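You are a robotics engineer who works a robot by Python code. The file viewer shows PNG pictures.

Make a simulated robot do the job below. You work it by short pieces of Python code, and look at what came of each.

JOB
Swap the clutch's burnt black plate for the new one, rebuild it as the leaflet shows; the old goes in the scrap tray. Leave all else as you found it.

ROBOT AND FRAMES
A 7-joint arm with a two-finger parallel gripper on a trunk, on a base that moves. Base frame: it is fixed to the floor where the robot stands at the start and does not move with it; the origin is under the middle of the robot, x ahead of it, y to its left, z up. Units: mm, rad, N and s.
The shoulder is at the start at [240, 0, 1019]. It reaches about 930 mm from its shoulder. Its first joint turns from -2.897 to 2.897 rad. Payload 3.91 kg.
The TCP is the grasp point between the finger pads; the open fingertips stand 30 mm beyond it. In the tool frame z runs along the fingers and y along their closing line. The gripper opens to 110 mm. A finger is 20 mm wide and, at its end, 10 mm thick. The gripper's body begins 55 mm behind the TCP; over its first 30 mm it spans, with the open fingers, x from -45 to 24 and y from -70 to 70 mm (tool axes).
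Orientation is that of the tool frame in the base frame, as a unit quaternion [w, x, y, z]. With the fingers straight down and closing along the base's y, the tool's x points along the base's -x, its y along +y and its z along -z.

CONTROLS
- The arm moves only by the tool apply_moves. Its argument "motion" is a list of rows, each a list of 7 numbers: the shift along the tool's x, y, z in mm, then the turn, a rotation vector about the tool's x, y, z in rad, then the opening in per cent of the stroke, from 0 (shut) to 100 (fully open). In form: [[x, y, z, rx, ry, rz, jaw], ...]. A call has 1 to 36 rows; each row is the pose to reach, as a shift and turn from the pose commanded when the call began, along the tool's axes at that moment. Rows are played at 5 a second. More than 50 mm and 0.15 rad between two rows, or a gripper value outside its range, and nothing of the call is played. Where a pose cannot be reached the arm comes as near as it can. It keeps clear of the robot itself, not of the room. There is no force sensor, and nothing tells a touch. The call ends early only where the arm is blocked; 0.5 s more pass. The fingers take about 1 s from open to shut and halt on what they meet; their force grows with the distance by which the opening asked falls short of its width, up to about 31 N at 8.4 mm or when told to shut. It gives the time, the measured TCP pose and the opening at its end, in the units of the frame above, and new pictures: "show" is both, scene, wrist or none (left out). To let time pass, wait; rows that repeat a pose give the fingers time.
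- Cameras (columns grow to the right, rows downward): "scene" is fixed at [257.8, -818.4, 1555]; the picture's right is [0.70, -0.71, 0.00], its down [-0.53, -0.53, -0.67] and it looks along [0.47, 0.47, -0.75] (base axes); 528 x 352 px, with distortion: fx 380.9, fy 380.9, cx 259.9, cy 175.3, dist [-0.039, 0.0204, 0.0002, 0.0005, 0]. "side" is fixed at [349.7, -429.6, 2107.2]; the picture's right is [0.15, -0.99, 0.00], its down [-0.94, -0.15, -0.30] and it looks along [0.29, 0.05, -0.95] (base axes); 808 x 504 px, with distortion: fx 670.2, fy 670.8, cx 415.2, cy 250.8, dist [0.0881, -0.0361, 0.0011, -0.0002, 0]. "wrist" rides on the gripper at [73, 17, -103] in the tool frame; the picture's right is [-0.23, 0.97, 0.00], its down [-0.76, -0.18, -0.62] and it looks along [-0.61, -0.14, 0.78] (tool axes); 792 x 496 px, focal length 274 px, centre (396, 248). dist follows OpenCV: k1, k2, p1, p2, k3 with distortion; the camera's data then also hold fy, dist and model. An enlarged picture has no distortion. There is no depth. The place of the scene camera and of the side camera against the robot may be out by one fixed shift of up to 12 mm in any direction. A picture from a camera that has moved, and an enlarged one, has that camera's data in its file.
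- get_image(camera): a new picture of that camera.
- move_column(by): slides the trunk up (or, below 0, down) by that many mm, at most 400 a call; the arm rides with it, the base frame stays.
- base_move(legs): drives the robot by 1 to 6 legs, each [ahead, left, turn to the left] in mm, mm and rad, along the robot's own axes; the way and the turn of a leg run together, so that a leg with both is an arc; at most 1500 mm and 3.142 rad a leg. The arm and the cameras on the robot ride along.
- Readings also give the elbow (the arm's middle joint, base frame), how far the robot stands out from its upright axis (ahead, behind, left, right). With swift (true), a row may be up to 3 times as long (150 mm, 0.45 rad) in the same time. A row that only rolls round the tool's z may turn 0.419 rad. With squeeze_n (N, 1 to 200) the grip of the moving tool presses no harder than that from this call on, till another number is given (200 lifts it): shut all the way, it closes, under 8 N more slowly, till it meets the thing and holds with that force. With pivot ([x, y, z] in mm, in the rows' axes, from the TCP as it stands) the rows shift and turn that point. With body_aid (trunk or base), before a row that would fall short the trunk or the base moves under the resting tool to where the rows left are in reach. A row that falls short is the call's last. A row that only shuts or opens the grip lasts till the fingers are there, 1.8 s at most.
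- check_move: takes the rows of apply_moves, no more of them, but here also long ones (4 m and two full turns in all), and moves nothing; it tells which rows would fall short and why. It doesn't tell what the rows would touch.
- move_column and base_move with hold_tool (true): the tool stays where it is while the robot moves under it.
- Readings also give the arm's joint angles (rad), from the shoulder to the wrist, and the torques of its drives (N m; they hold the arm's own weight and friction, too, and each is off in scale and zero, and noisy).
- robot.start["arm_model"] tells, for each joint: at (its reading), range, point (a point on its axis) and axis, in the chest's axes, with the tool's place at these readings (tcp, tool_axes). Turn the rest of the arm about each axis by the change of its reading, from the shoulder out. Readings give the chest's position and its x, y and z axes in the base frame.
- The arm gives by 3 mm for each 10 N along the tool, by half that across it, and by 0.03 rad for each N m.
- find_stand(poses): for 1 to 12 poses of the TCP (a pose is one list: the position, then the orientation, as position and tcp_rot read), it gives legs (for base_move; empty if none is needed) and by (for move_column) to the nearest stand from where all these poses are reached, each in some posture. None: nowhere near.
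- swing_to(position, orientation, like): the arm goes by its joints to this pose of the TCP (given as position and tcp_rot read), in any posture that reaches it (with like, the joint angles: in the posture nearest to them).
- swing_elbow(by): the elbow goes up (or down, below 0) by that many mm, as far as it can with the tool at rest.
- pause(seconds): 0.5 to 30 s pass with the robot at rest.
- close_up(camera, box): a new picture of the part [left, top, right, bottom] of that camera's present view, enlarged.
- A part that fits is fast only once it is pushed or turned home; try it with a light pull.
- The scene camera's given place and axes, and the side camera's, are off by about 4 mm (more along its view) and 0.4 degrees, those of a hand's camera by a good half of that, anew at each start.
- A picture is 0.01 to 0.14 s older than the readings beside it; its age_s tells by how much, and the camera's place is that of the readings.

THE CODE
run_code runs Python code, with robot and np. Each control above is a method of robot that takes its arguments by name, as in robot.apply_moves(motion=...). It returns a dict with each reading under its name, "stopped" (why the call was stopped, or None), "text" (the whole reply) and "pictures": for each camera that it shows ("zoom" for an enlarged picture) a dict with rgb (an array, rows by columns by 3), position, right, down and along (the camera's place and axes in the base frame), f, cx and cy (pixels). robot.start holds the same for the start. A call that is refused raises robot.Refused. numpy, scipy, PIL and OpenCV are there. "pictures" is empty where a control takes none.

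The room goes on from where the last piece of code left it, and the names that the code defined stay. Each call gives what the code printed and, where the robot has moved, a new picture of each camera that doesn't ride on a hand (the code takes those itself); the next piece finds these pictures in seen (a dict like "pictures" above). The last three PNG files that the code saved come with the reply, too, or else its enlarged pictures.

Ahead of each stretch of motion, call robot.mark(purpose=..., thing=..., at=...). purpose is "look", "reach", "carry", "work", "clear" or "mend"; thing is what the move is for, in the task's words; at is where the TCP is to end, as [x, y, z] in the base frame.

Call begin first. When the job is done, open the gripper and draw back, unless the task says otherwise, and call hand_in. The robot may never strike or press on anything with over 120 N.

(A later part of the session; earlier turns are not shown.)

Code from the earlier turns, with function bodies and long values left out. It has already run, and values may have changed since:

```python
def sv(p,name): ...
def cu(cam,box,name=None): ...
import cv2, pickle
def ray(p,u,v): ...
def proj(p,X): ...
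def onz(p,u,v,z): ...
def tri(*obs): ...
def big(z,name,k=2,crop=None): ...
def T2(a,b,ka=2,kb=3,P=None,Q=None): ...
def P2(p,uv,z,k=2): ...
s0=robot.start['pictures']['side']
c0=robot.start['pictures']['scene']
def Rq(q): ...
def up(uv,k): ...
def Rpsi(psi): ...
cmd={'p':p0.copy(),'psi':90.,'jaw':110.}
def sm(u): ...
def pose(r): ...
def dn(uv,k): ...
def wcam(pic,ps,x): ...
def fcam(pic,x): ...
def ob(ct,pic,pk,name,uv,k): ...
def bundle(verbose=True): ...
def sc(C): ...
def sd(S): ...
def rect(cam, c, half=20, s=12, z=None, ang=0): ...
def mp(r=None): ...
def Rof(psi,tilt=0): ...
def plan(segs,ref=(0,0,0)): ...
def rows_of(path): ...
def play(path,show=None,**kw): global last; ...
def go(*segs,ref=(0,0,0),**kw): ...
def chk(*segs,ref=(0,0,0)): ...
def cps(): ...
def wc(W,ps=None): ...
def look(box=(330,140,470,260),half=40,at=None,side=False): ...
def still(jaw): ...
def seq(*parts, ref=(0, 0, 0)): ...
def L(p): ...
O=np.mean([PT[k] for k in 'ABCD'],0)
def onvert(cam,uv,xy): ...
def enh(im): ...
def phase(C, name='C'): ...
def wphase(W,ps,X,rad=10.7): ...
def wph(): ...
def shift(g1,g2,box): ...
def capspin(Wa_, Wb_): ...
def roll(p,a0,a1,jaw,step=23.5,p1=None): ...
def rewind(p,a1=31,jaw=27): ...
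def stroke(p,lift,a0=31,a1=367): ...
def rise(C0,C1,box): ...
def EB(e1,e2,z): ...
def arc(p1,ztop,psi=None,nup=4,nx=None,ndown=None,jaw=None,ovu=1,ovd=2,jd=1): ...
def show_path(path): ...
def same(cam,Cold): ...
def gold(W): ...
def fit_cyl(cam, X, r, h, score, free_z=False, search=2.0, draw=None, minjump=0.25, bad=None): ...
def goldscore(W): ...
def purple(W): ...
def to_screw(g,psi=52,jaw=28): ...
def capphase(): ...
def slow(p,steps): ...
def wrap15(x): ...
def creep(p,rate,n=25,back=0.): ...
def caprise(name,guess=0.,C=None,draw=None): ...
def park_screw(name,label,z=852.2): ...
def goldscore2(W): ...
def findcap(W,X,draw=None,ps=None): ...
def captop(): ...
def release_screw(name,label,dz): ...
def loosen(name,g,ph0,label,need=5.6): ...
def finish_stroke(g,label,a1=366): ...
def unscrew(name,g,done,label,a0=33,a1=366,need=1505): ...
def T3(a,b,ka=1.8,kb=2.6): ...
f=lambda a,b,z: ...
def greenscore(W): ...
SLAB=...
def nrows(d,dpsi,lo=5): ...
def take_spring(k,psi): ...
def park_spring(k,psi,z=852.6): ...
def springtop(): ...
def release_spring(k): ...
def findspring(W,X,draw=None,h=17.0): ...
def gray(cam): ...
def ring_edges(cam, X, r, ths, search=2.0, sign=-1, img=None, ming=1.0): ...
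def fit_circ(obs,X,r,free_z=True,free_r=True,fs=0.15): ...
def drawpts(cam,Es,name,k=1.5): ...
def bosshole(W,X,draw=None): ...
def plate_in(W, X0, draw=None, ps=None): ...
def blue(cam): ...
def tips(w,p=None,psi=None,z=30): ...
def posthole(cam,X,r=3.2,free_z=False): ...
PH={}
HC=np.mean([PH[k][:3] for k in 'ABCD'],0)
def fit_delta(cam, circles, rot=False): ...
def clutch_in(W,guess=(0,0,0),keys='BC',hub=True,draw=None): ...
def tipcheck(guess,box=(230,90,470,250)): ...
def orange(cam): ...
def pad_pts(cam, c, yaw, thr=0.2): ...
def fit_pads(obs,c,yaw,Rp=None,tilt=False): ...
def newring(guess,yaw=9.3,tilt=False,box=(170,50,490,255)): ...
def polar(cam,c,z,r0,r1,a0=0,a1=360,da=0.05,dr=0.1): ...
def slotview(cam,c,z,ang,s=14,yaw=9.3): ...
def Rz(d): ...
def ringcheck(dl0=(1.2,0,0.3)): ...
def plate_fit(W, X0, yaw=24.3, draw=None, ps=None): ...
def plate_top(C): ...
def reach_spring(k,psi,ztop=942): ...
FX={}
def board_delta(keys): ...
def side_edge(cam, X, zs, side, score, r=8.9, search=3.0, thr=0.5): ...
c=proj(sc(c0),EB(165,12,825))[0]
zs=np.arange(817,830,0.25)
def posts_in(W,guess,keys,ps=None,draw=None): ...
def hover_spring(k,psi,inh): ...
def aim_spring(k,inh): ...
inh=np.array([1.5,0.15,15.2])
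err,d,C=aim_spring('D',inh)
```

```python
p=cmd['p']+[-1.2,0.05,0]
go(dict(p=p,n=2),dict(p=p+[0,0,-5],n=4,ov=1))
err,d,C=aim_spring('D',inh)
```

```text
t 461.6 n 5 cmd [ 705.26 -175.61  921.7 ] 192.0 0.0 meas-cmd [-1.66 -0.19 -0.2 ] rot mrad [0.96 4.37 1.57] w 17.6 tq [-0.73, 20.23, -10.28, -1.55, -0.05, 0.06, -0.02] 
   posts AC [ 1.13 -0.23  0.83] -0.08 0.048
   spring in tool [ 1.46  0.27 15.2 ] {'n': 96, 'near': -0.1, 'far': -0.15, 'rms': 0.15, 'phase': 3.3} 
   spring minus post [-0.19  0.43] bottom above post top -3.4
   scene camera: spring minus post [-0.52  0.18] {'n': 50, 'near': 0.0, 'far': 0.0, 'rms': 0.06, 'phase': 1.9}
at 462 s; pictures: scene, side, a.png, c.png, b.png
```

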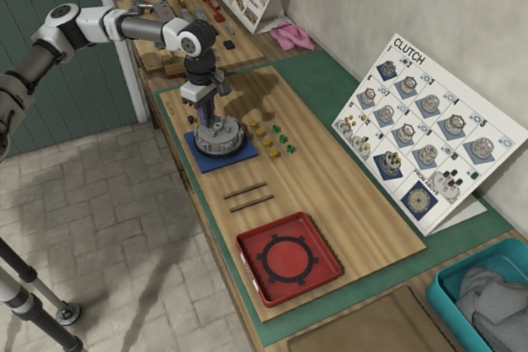

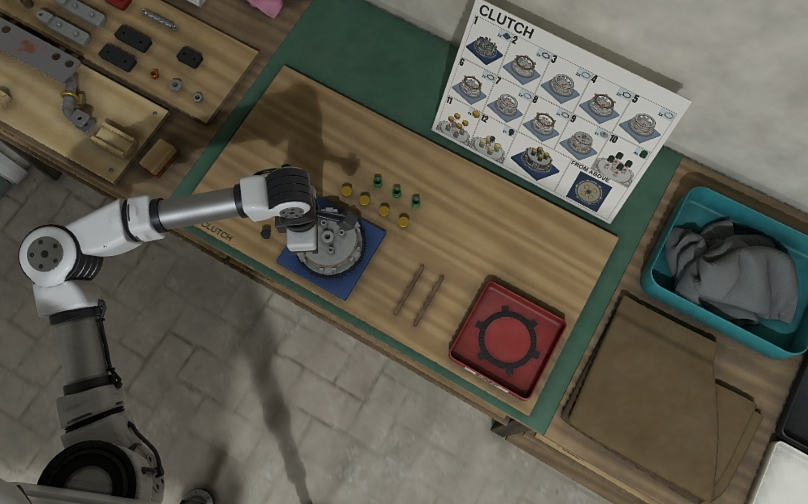

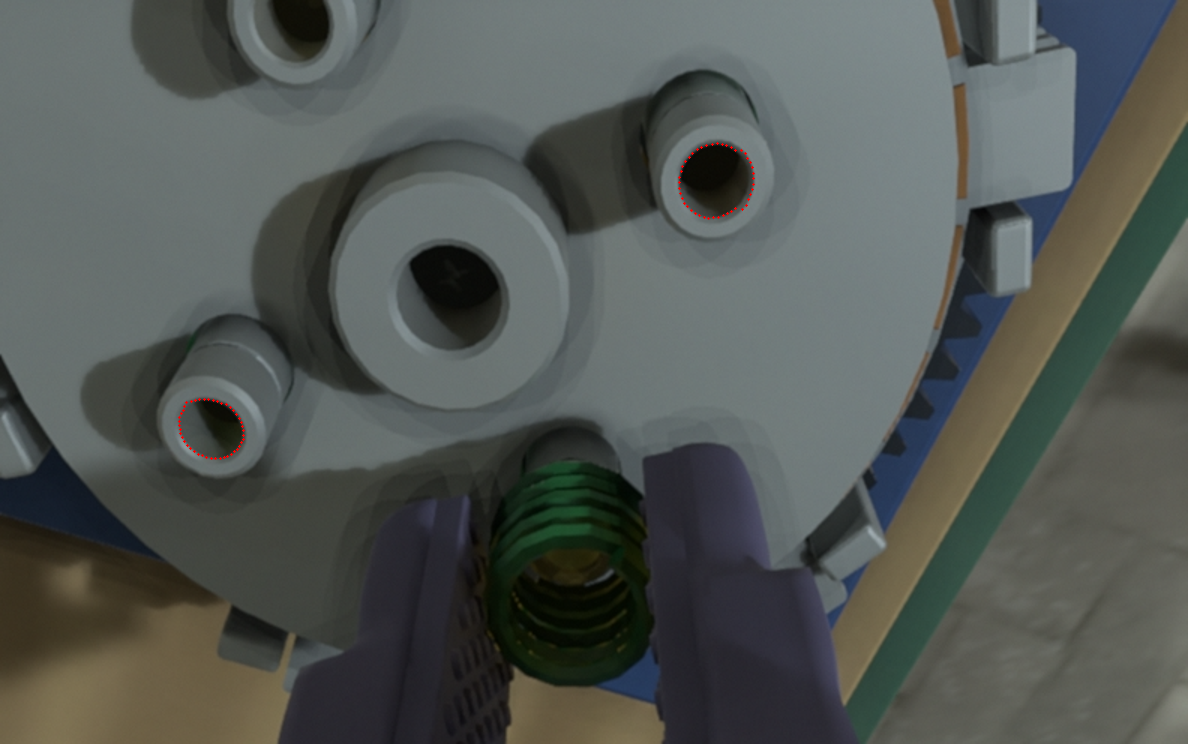

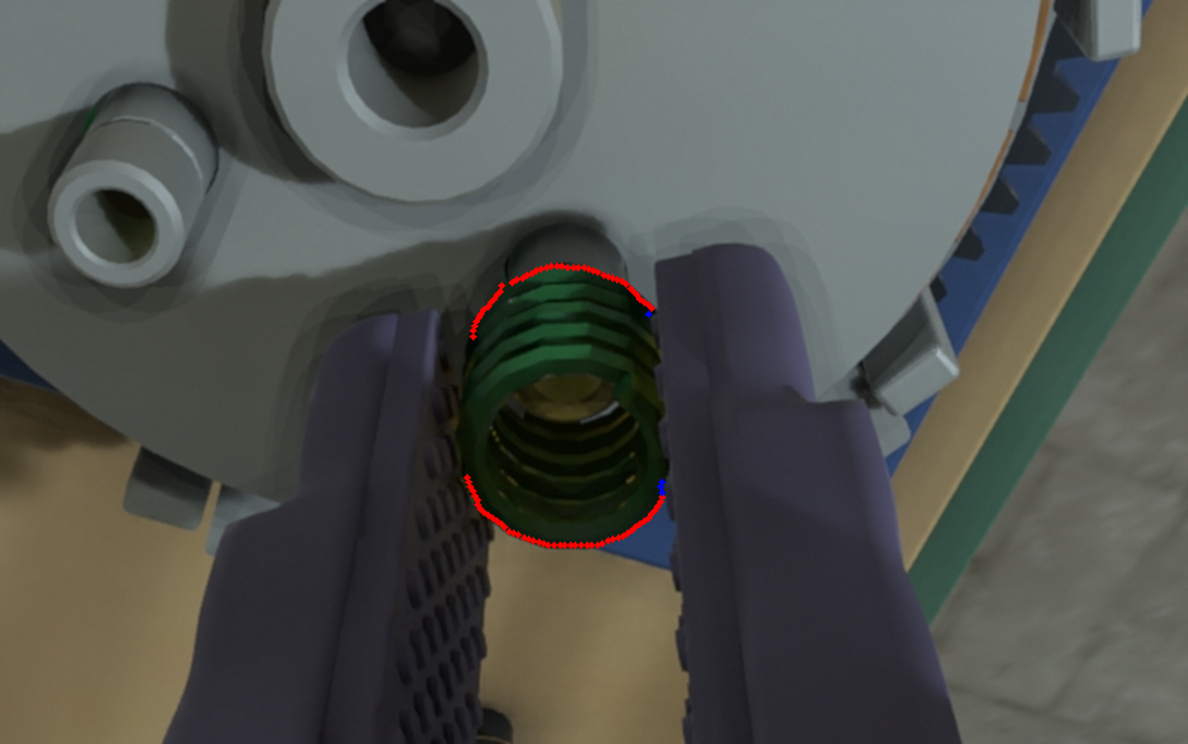

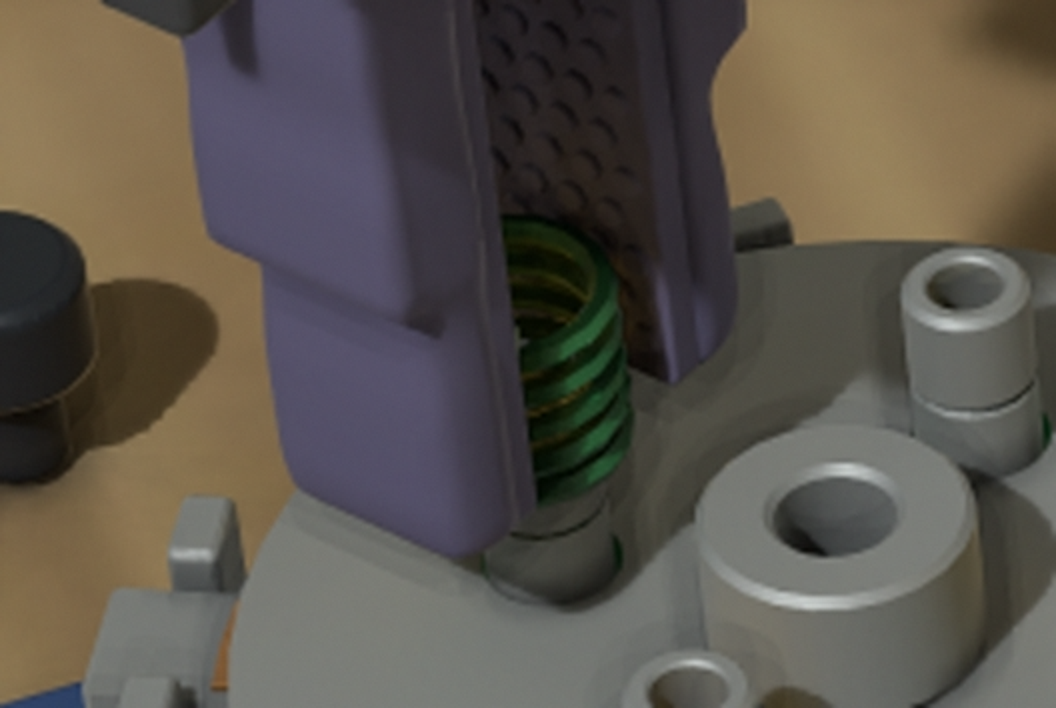

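```python
def seat_spring(k,err):
    dz=(err[2]-17.6)+17.1+0.6
    go(dict(p=cmd['p']+[-0.3*err[0],-0.3*err[1],-dz],n=4))
    robot.mark(purpose='clear',thing=SLAB[k],at=L(cmd['p']))
    play(seq(26))
    W=cu('wrist',[330,140,470,260]); big(W,'a.png',1.5)
    c=proj(sc(c0),np.r_[O[:2],885])[0]; C=cu('scene',[int(c[0]-21),int(c[1]-14),int(c[0]+21),int(c[1]+14)]); big(C,'b.png',2)
    return W,C
W,C=seat_spring('D',err)
```

```text
t 462.7 n 4 cmd [ 705.32 -175.74  907.42] 192.0 0.0 meas-cmd [-1.62 -0.56  2.88] rot mrad [-3.11  2.52 -1.24] w 17.6 tq [-1.83, 17.52, -7.37, -1.36, 0.32, 0.07, 0.05] 
t 463.6 n 1 cmd [ 705.32 -175.74  907.42] 192.0 0.0 meas-cmd [0.58 0.54 0.78] rot mrad [-3.11  2.52 -1.24] w 26.5 tq [-0.72, 21.11, -10.48, -1.61, -0.11, 0.19, 0.03]
at 464 s; pictures: scene, side, a.png, b.png
```

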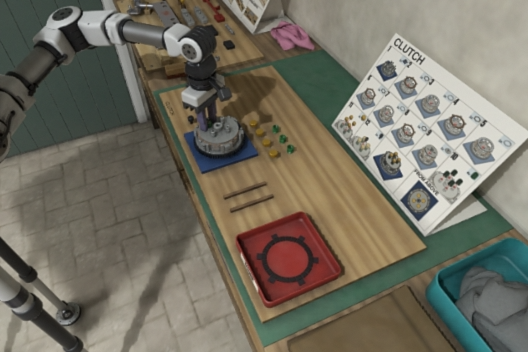

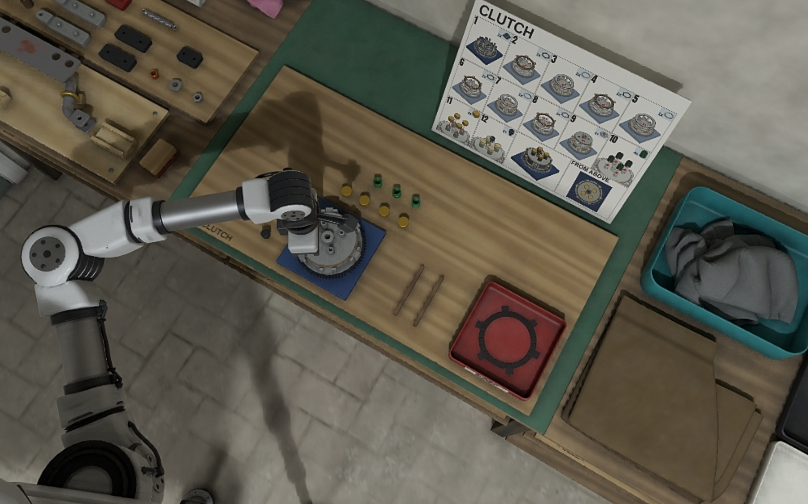

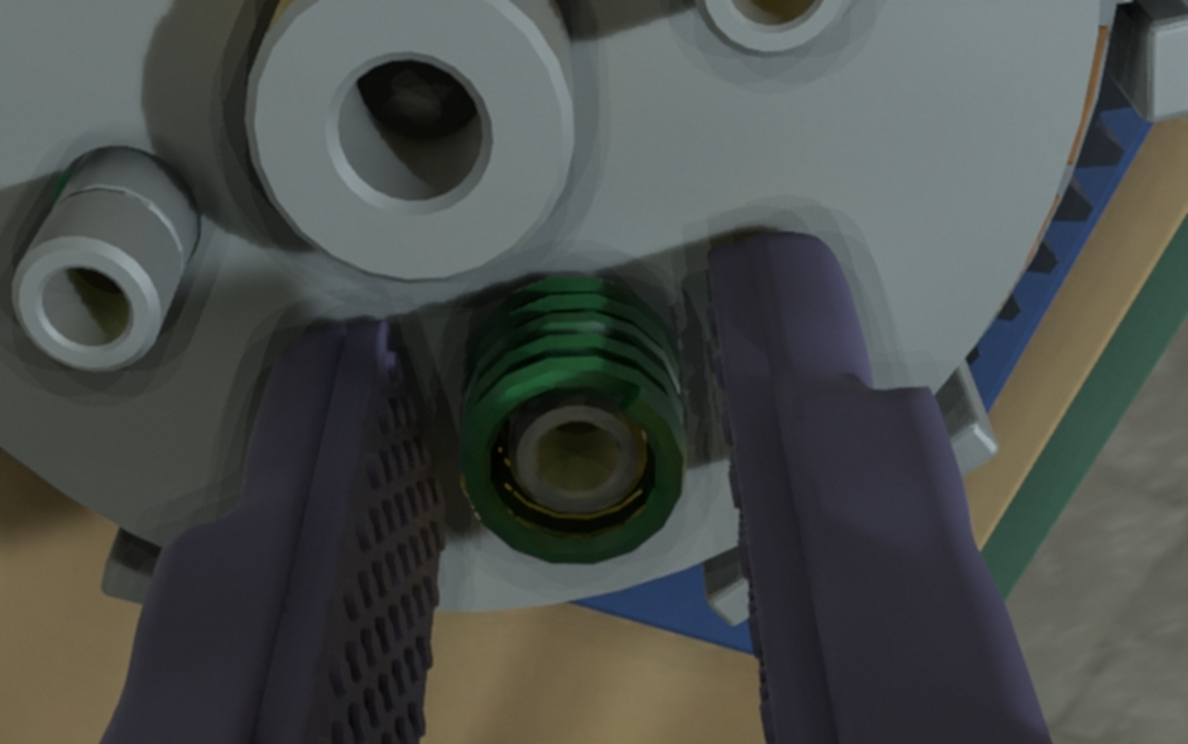

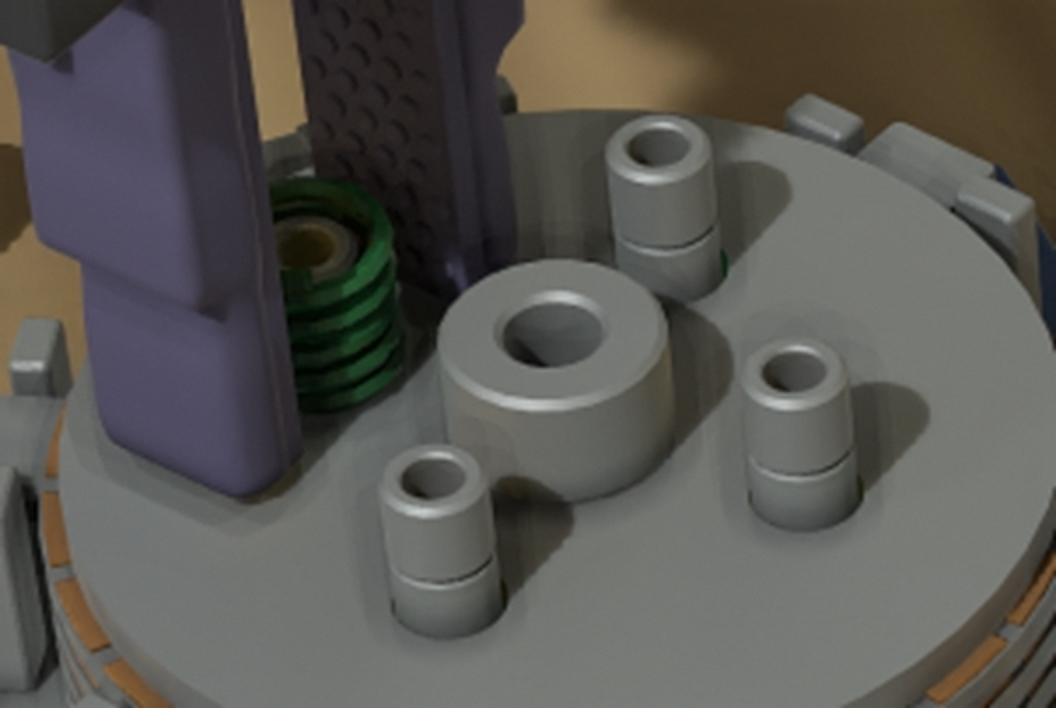

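```python
def seat_spring(k,err):
    dz=(err[2]-17.6)+17.1-0.5
    go(dict(p=cmd['p']+[-0.3*err[0],-0.3*err[1],-dz],n=4))
    robot.mark(purpose='clear',thing=SLAB[k],at=L(cmd['p']))
    play(seq(26))
    W=cu('wrist',[330,140,470,260]); big(W,'a.png',1.5)
    c=proj(sc(c0),np.r_[O[:2],885])[0]; C=cu('scene',[int(c[0]-21),int(c[1]-14),int(c[0]+21),int(c[1]+14)]); big(C,'b.png',2)
    return W,C
LEFT=['sA','sB','sC','sD','gA','gB','gC']
def reach_spring(k,psi,ztop=942):
    g=FX['g'+k]+[0.7,-0.2,0]; g[2]=850.8; LEFT.remove('g'+k)
    robot.mark(purpose='reach',thing=SLAB[k],at=L(g))
    nx=nrows(np.linalg.norm((g-cmd['p'])[:2]),psi-cmd['psi'])
    play(plan(arc(g+[0,0,18],ztop,psi=psi,nx=nx,ndown=5,ovd=3)))
    W=cu('wrist',[330,110,470,230]); X,info=findspring(W,np.r_[g[:2],831.8],draw='a.png'); print('   spring',X,X[:2]-g[:2],info)
    assert info['n']>70 and info['rms']<0.35 and np.linalg.norm(X[:2]-g[:2])<3
    play(seq([dict(p=g,n=4)],0))
    assert 15.5<last['gripper_width']<18.5
    try: dz=board_delta(LEFT)[2]-0.3
    except Exception as e: dz=1.5; print('no board fit')
    W=cu('wrist',[330,140,470,260]); X,info=findspring(W,np.r_[cmd['p'][:2],831.6+dz],draw='a.png'); inh=Rof(cmd['psi']).T@(X-cmd['p']); print('   in tool',inh,info)
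    return inh
def hover_spring(k,psi,inh):
    R=Rof(psi); seat=np.r_[PH[k][:2],874.8+17.2]+np.array([1.0,-0.1,0.7])-R@inh
    robot.mark(purpose='carry',thing=SLAB[k],at=L(seat))
    nx=nrows(np.linalg.norm((seat-cmd['p'])[:2]),psi-cmd['psi'],lo=6)
    play(plan([dict(p=np.r_[cmd['p'][:2],944],n=5),dict(p=np.r_[seat[:2],944],psi=psi,n=nx,ov=2),dict(p=seat+[0,0,23.5],n=3,ov=2),dict(p=seat+[0,0,20.2],n=3,ov=1)]))
    return aim_spring(k,inh)
inh=reach_spring('B',195)
err,d,C=hover_spring('B',195,inh)
```

```text
t 466.7 n 13 cmd [ 851.28 -312.14  868.8 ] 195.0 0.0 meas-cmd [-1.48  0.44 -0.6 ] rot mrad [-4.39  0.85 -3.61] w 26.5 tq [-0.79, 28.64, -7.22, -1.21, -0.04, 0.05, 0.08] 
   spring [ 851.84 -312.08  831.8 ] [0.56 0.06] {'n': 104, 'near': -0.05, 'far': -0.07, 'rms': 0.1, 'phase': -1.6}
t 468.4 n 5 cmd [ 851.28 -312.14  850.8 ] 195.0 0.0 meas-cmd [-1.68 -0.26 -0.5 ] rot mrad [-4.76  3.65 -5.2 ] w 16.9 tq [-0.63, 29.25, -7.61, -0.9, -0.11, 0.14, 0.01] 
   board ['sB', 'sC', 'gC'] [ 1.28 -0.14  2.32  0.46] [-0.02 -0.15 -0.12  0.16  0.13 -0.01]
   in tool [ 0.27  0.28 17.18] {'n': 92, 'near': -0.2, 'far': -0.15, 'rms': 0.15, 'phase': -0.9}
t 471.2 n 12 cmd [ 728.9  -227.9   930.08] 195.0 0.0 meas-cmd [-0.7  -1.6   0.92] rot mrad [-4.39  0.85 -3.61] w 16.9 tq [-0.48, 22.35, -10.29, -1.46, -0.08, 0.07, -0.02] 
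Traceback (most recent call last):
  File "code135", line 30, in <module>
    err,d,C=hover_spring('B',195,inh)
            ~~~~~~~~~~~~^^^^^^^^^^^^^
  File "code135", line 28, in hover_spring
    return aim_spring(k,inh)
  File "code131", line 19, in aim_spring
    W=cu('wrist',[290,90,510,240]); d,a=posts_in(W,np.array([0.8,-0.1,0.5]),[q for q in 'ABCD' if q!=k],draw='a.png')
                                        ~~~~~~~~^^^^^^^^^^^^^^^^^^^^^^^^^^^^^^^^^^^^^^^^^^^^^^^^^^^^^^^^^^^^^^^^^^^^^
  File "code131", line 10, in posts_in
    assert len(used)>=2,used
           ^^^^^^^^^^^^
AssertionError: C
at 471 s; pictures: scene, side, a.png
```

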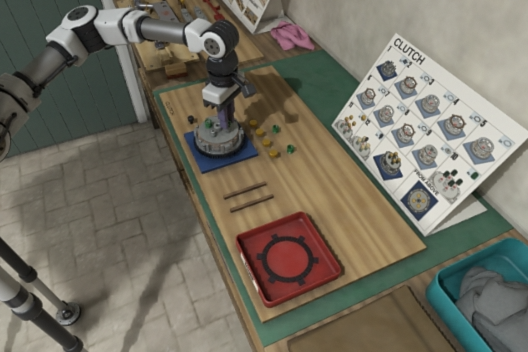

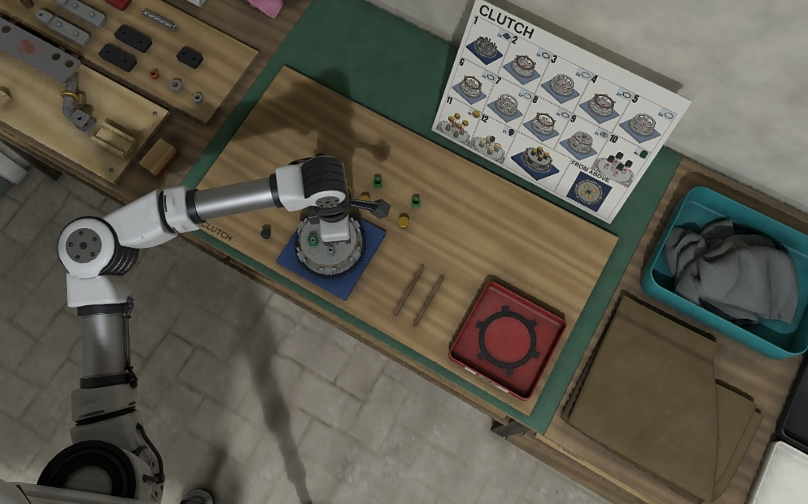

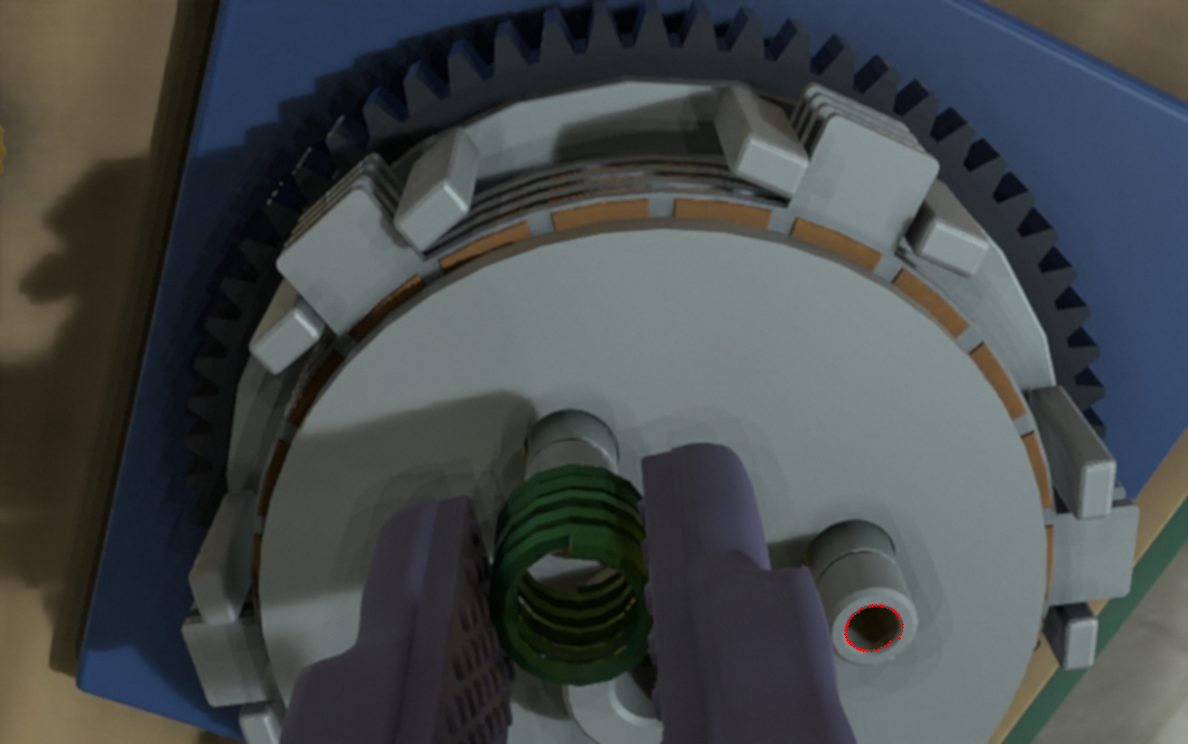

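```python
c=proj(sc(c0),np.r_[O[:2],872])[0]; Cq=cu('scene',[int(c[0]-27),int(c[1]-17),int(c[0]+27),int(c[1]+19)])
c=proj(sd(s0),np.r_[O[:2],872])[0]; Sq=cu('side',[int(c[0]-56),int(c[1]-35),int(c[0]+56),int(c[1]+35)])
x=np.r_[HC[:2],874.8,52.95]
for it in range(3):
    Es,_=ring_edges(sd(Sq),x[:3],x[3],np.arange(110,300,2.),search=0.8,ming=8)
    Ec,_=ring_edges(sc(Cq),x[:3],x[3],np.arange(150,320,2.),search=1.0,ming=5)
    Ec2,_=ring_edges(sc(Cq),x[:3],x[3],np.arange(-35,145,2.),search=1.0,ming=8,img=blue(Cq))
    x,m,n=fit_circ([(sd(Sq),Es),(sc(Cq),np.vstack([Ec,Ec2]))],x[:3],x[3])
print(x,m,n); PL=x.copy(); drawpts(sd(Sq),[Es],'b.png')
def posts_in(W,guess,keys,ps=None,draw=None):
    cam=wc(W,ps); cir=[]; used=''
    for k in keys:
        c=proj(cam,PH[k][:3]+guess)[0]
        if not(25<c[0]<cam['rgb'].shape[1]-25 and 25<c[1]<cam['rgb'].shape[0]-25): continue
        try: y,Ek,m,n=posthole(cam,PH[k][:3]+guess)
        except Exception: continue
        if n>=28 and m<0.06 and abs(y[3]-3.29)<0.15: cir.append((Ek,PH[k][:3],3.29)); used+=k
    if len(used)>=2: d,a,m=fit_delta(cam,cir,rot=True)
    else:
        d=np.array(guess); v=cam['position']-HC; az=np.degrees(np.arctan2(v[1],v[0]))
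        for it in range(3):
            E,_=ring_edges(cam,PL[:3]+d,PL[3],np.arange(az-85,az+86,2.),search=1.5 if it==0 else 0.5,ming=8); c2=cir+[(E,PL[:3],PL[3])]
            d,a,m=fit_delta(cam,c2,rot=len(used)>0)
        cir=c2; used+='+rim'
    if draw: drawpts(cam,[c[0] for c in cir],draw)
    print('   posts',used,d,round(a,2),round(m,3)); return d,a
err,d,C=aim_spring('B',inh)
```

```text
[ 716.19 -202.88  874.95   52.9 ] 0.057 219
   posts C+rim [ 1.55 -0.05  0.13] 0.55 0.061
   spring in tool [ 0.15  0.24 17.18] {'n': 92, 'near': -0.14, 'far': -0.14, 'rms': 0.15, 'phase': -2.7} 
   spring minus post [-0.79 -0.04] bottom above post top 3.6
   scene camera: spring minus post [-1.35 -0.36] {'n': 39, 'near': -0.01, 'far': 0.04, 'rms': 0.11, 'phase': -4.0}
at 471 s; pictures: a.png, c.png, b.png
```

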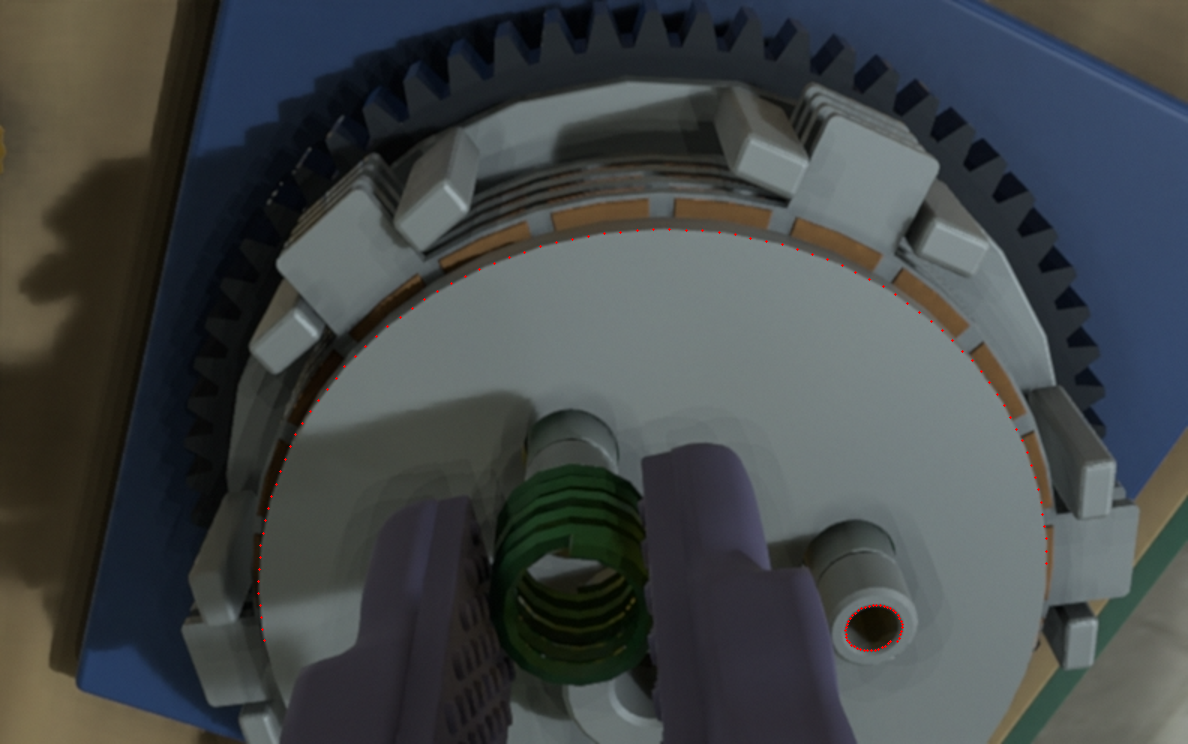

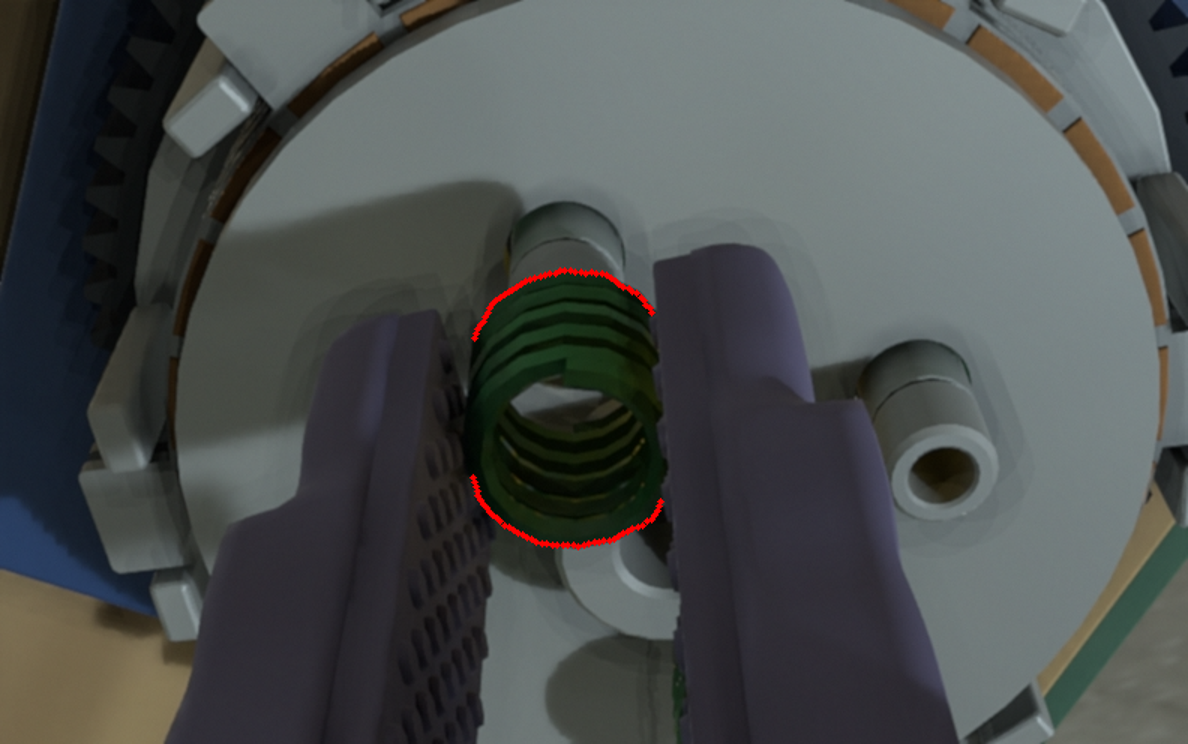

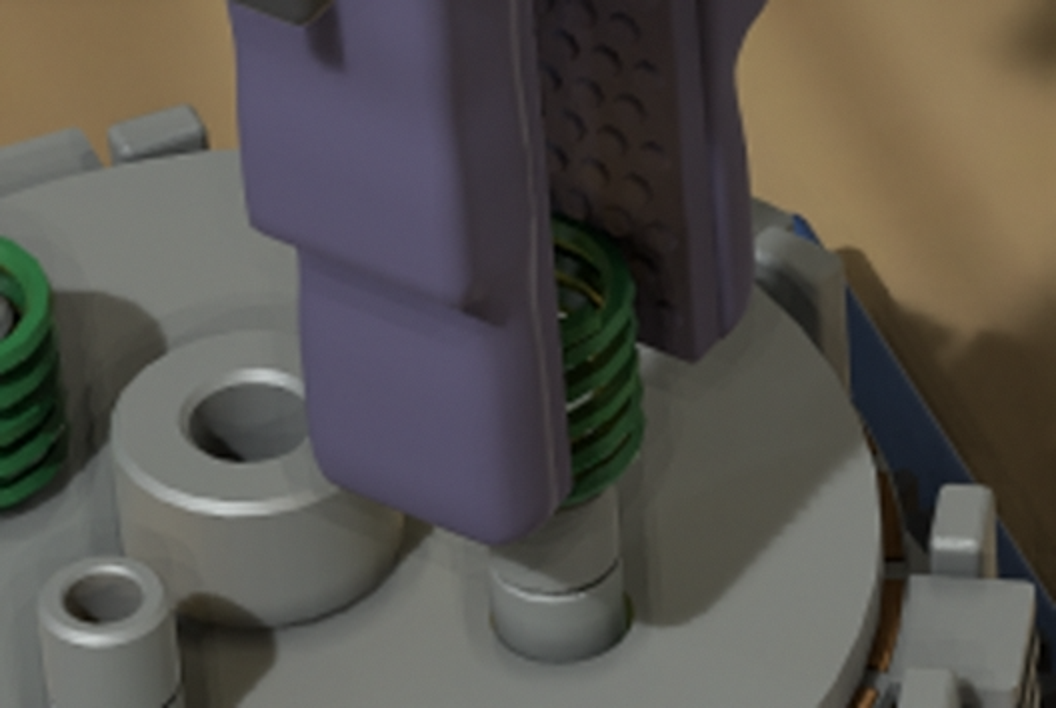

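```python
p=cmd['p']+[0.55,-0.25,-1]
go(dict(p=p,n=2),dict(p=p+[0,0,-5.5],n=4,ov=1))
err,d,C=aim_spring('B',inh+[-0.4,0,0.7])
```

```text
t 472.5 n 5 cmd [ 729.45 -228.15  923.58] 195.0 0.0 meas-cmd [-1.65 -1.15  0.22] rot mrad [-1.59  1.22 -5.2 ] w 16.9 tq [-1.31, 22.15, -10.47, -1.41, -0.09, 0.11, 0.03] 
   posts C+rim [1.54 0.43 1.01] 0.5 0.057
   spring in tool [-0.19  0.06 17.88] {'n': 93, 'near': -0.05, 'far': -0.1, 'rms': 0.1, 'phase': 1.7} 
   spring minus post [-0.11 -0.39] bottom above post top -4.5
   scene camera: spring minus post [-0.33 -0.51] {'n': 39, 'near': -0.01, 'far': 0.01, 'rms': 0.07, 'phase': -4.2}
at 473 s; pictures: scene, side, a.png, c.png, b.png
```

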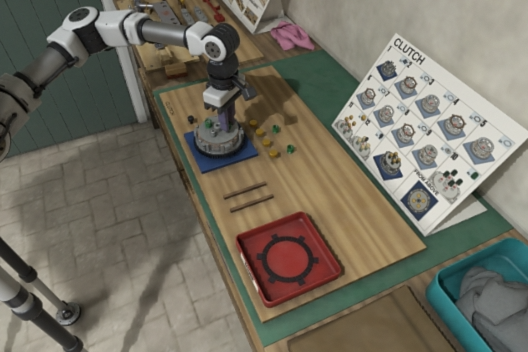

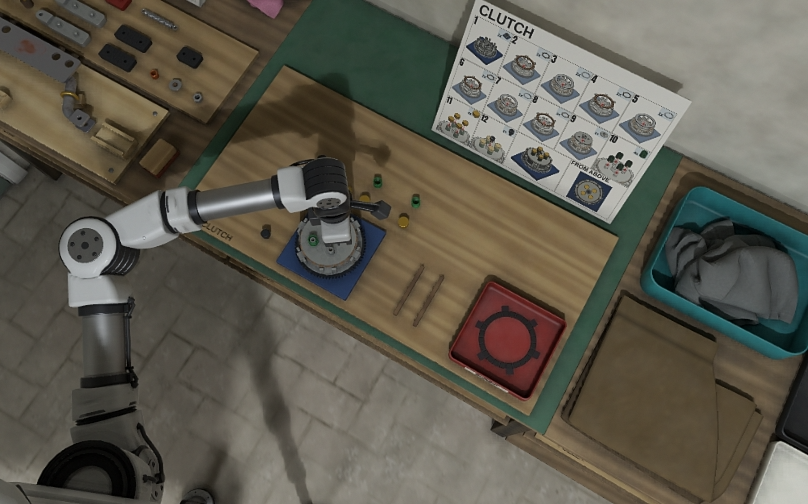

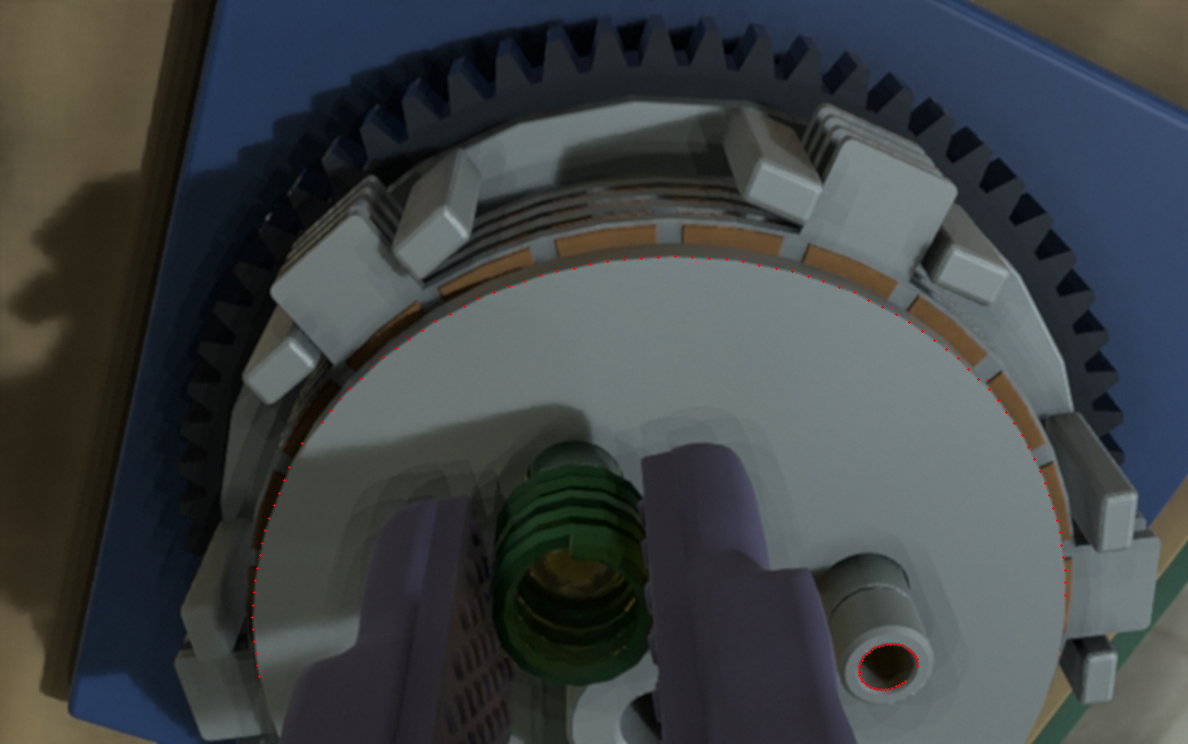

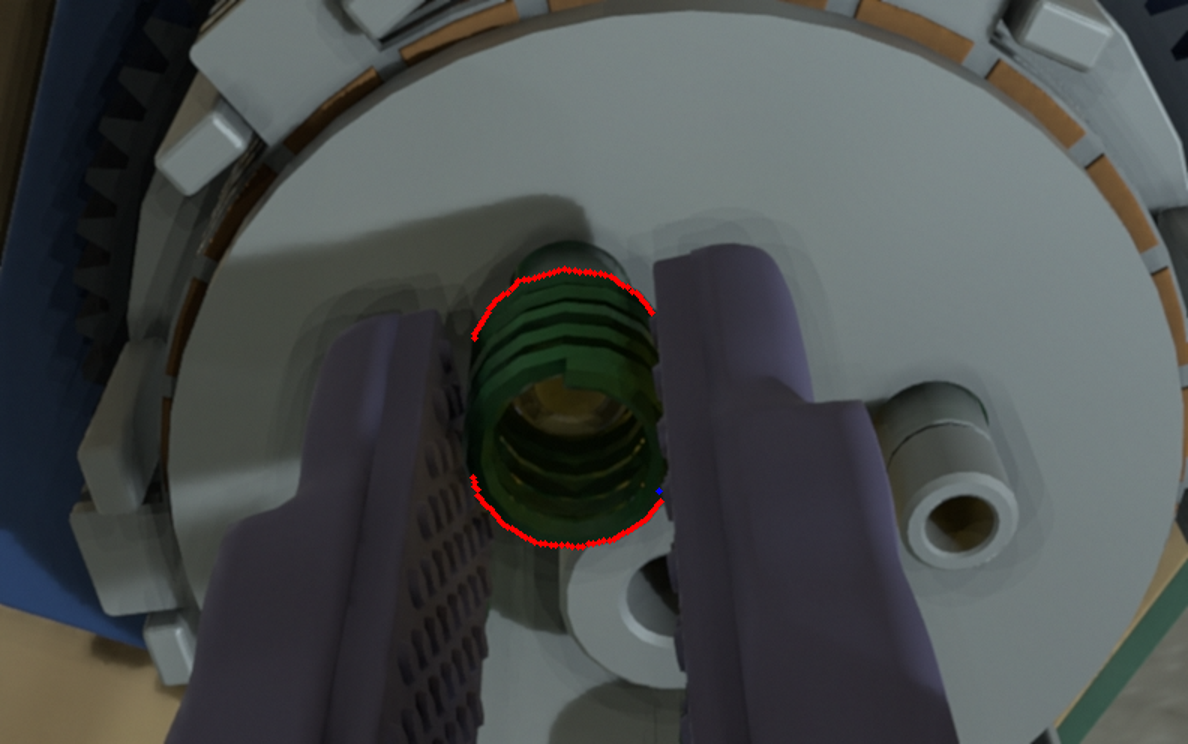

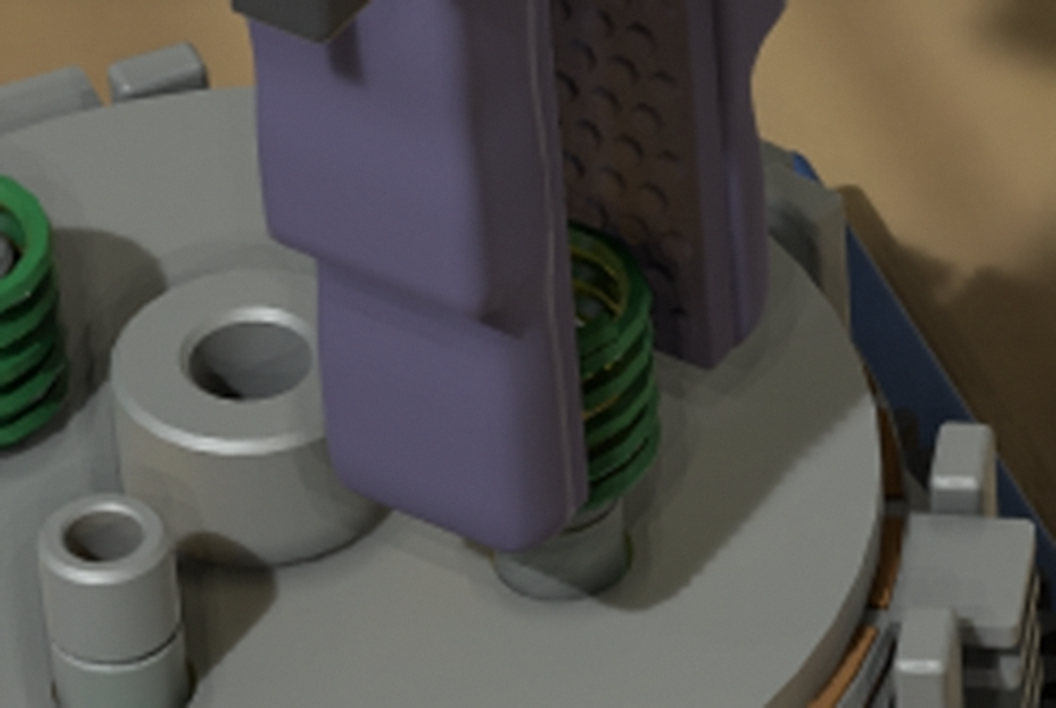

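```python
W,Cb=seat_spring('B',err)
inh=reach_spring('C',245)
inh=inh+np.array([-0.3,0,0.5])
err,d,C=hover_spring('C',290,inh)
```

```text
t 473.5 n 4 cmd [ 729.49 -228.03  911.46] 195.0 0.0 meas-cmd [-1.09  0.23  0.94] rot mrad [-4.39  0.85 -3.61] w 16.9 tq [0.24, 20.44, -8.85, -0.67, -0.29, -0.05, -0.05] 
t 474.4 n 1 cmd [ 729.49 -228.03  911.46] 195.0 0.0 meas-cmd [-1.09 -0.37 -0.26] rot mrad [-1.59  1.22 -5.2 ] w 26.0 tq [-0.83, 22.14, -10.54, -1.62, -0.11, 0.17, 0.02] 
t 477.8 n 15 cmd [ 836.42 -354.31  868.8 ] 245.0 0.0 meas-cmd [-0.12  0.51 -0.8 ] rot mrad [ 3.9  -0.87 -5.13] w 26.0 tq [-1.25, 29.2, -6.92, -0.92, -0.08, 0.07, 0.02] 
   spring [ 836.48 -354.24  831.8 ] [0.07 0.07] {'n': 101, 'near': -0.02, 'far': 0.04, 'rms': 0.22, 'phase': 7.5}
t 479.6 n 5 cmd [ 836.42 -354.31  850.8 ] 245.0 0.0 meas-cmd [-3.02  0.21  0.6 ] rot mrad [ 3.47 -2.82  3.11] w 16.8 tq [-0.8, 29.44, -7.11, -1.26, -0.09, 0.14, 0.03] 
   board ['gA'] [1.67 0.4  0.07 0.  ] [0. 0.]
   in tool [ 0.38 -0.7  19.43] {'n': 86, 'near': -0.05, 'far': -0.05, 'rms': 0.26, 'phase': 5.9}
t 483.0 n 15 cmd [ 691.72 -215.24  932.83] 290.0 0.0 meas-cmd [-1.62  0.24 -0.63] rot mrad [ 0.    0.   -3.31] w 16.8 tq [-0.74, 19.79, -9.98, -2.52, -0.01, 0.06, -0.01] 
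   posts +rim [1.46 0.23 0.8 ] 0.0 0.024
   spring in tool [-0.1  -0.63 19.93] {'n': 77, 'near': -0.04, 'far': -0.06, 'rms': 0.21, 'phase': -6.7} 
   spring minus post [-0.61 -0.46] bottom above post top 2.9
   scene camera: spring minus post [0.85 0.53] {'n': 64, 'near': 0.14, 'far': 0.18, 'rms': 0.19, 'phase': -0.5}
at 483 s; pictures: scene, side, a.png, c.png, b.png
```

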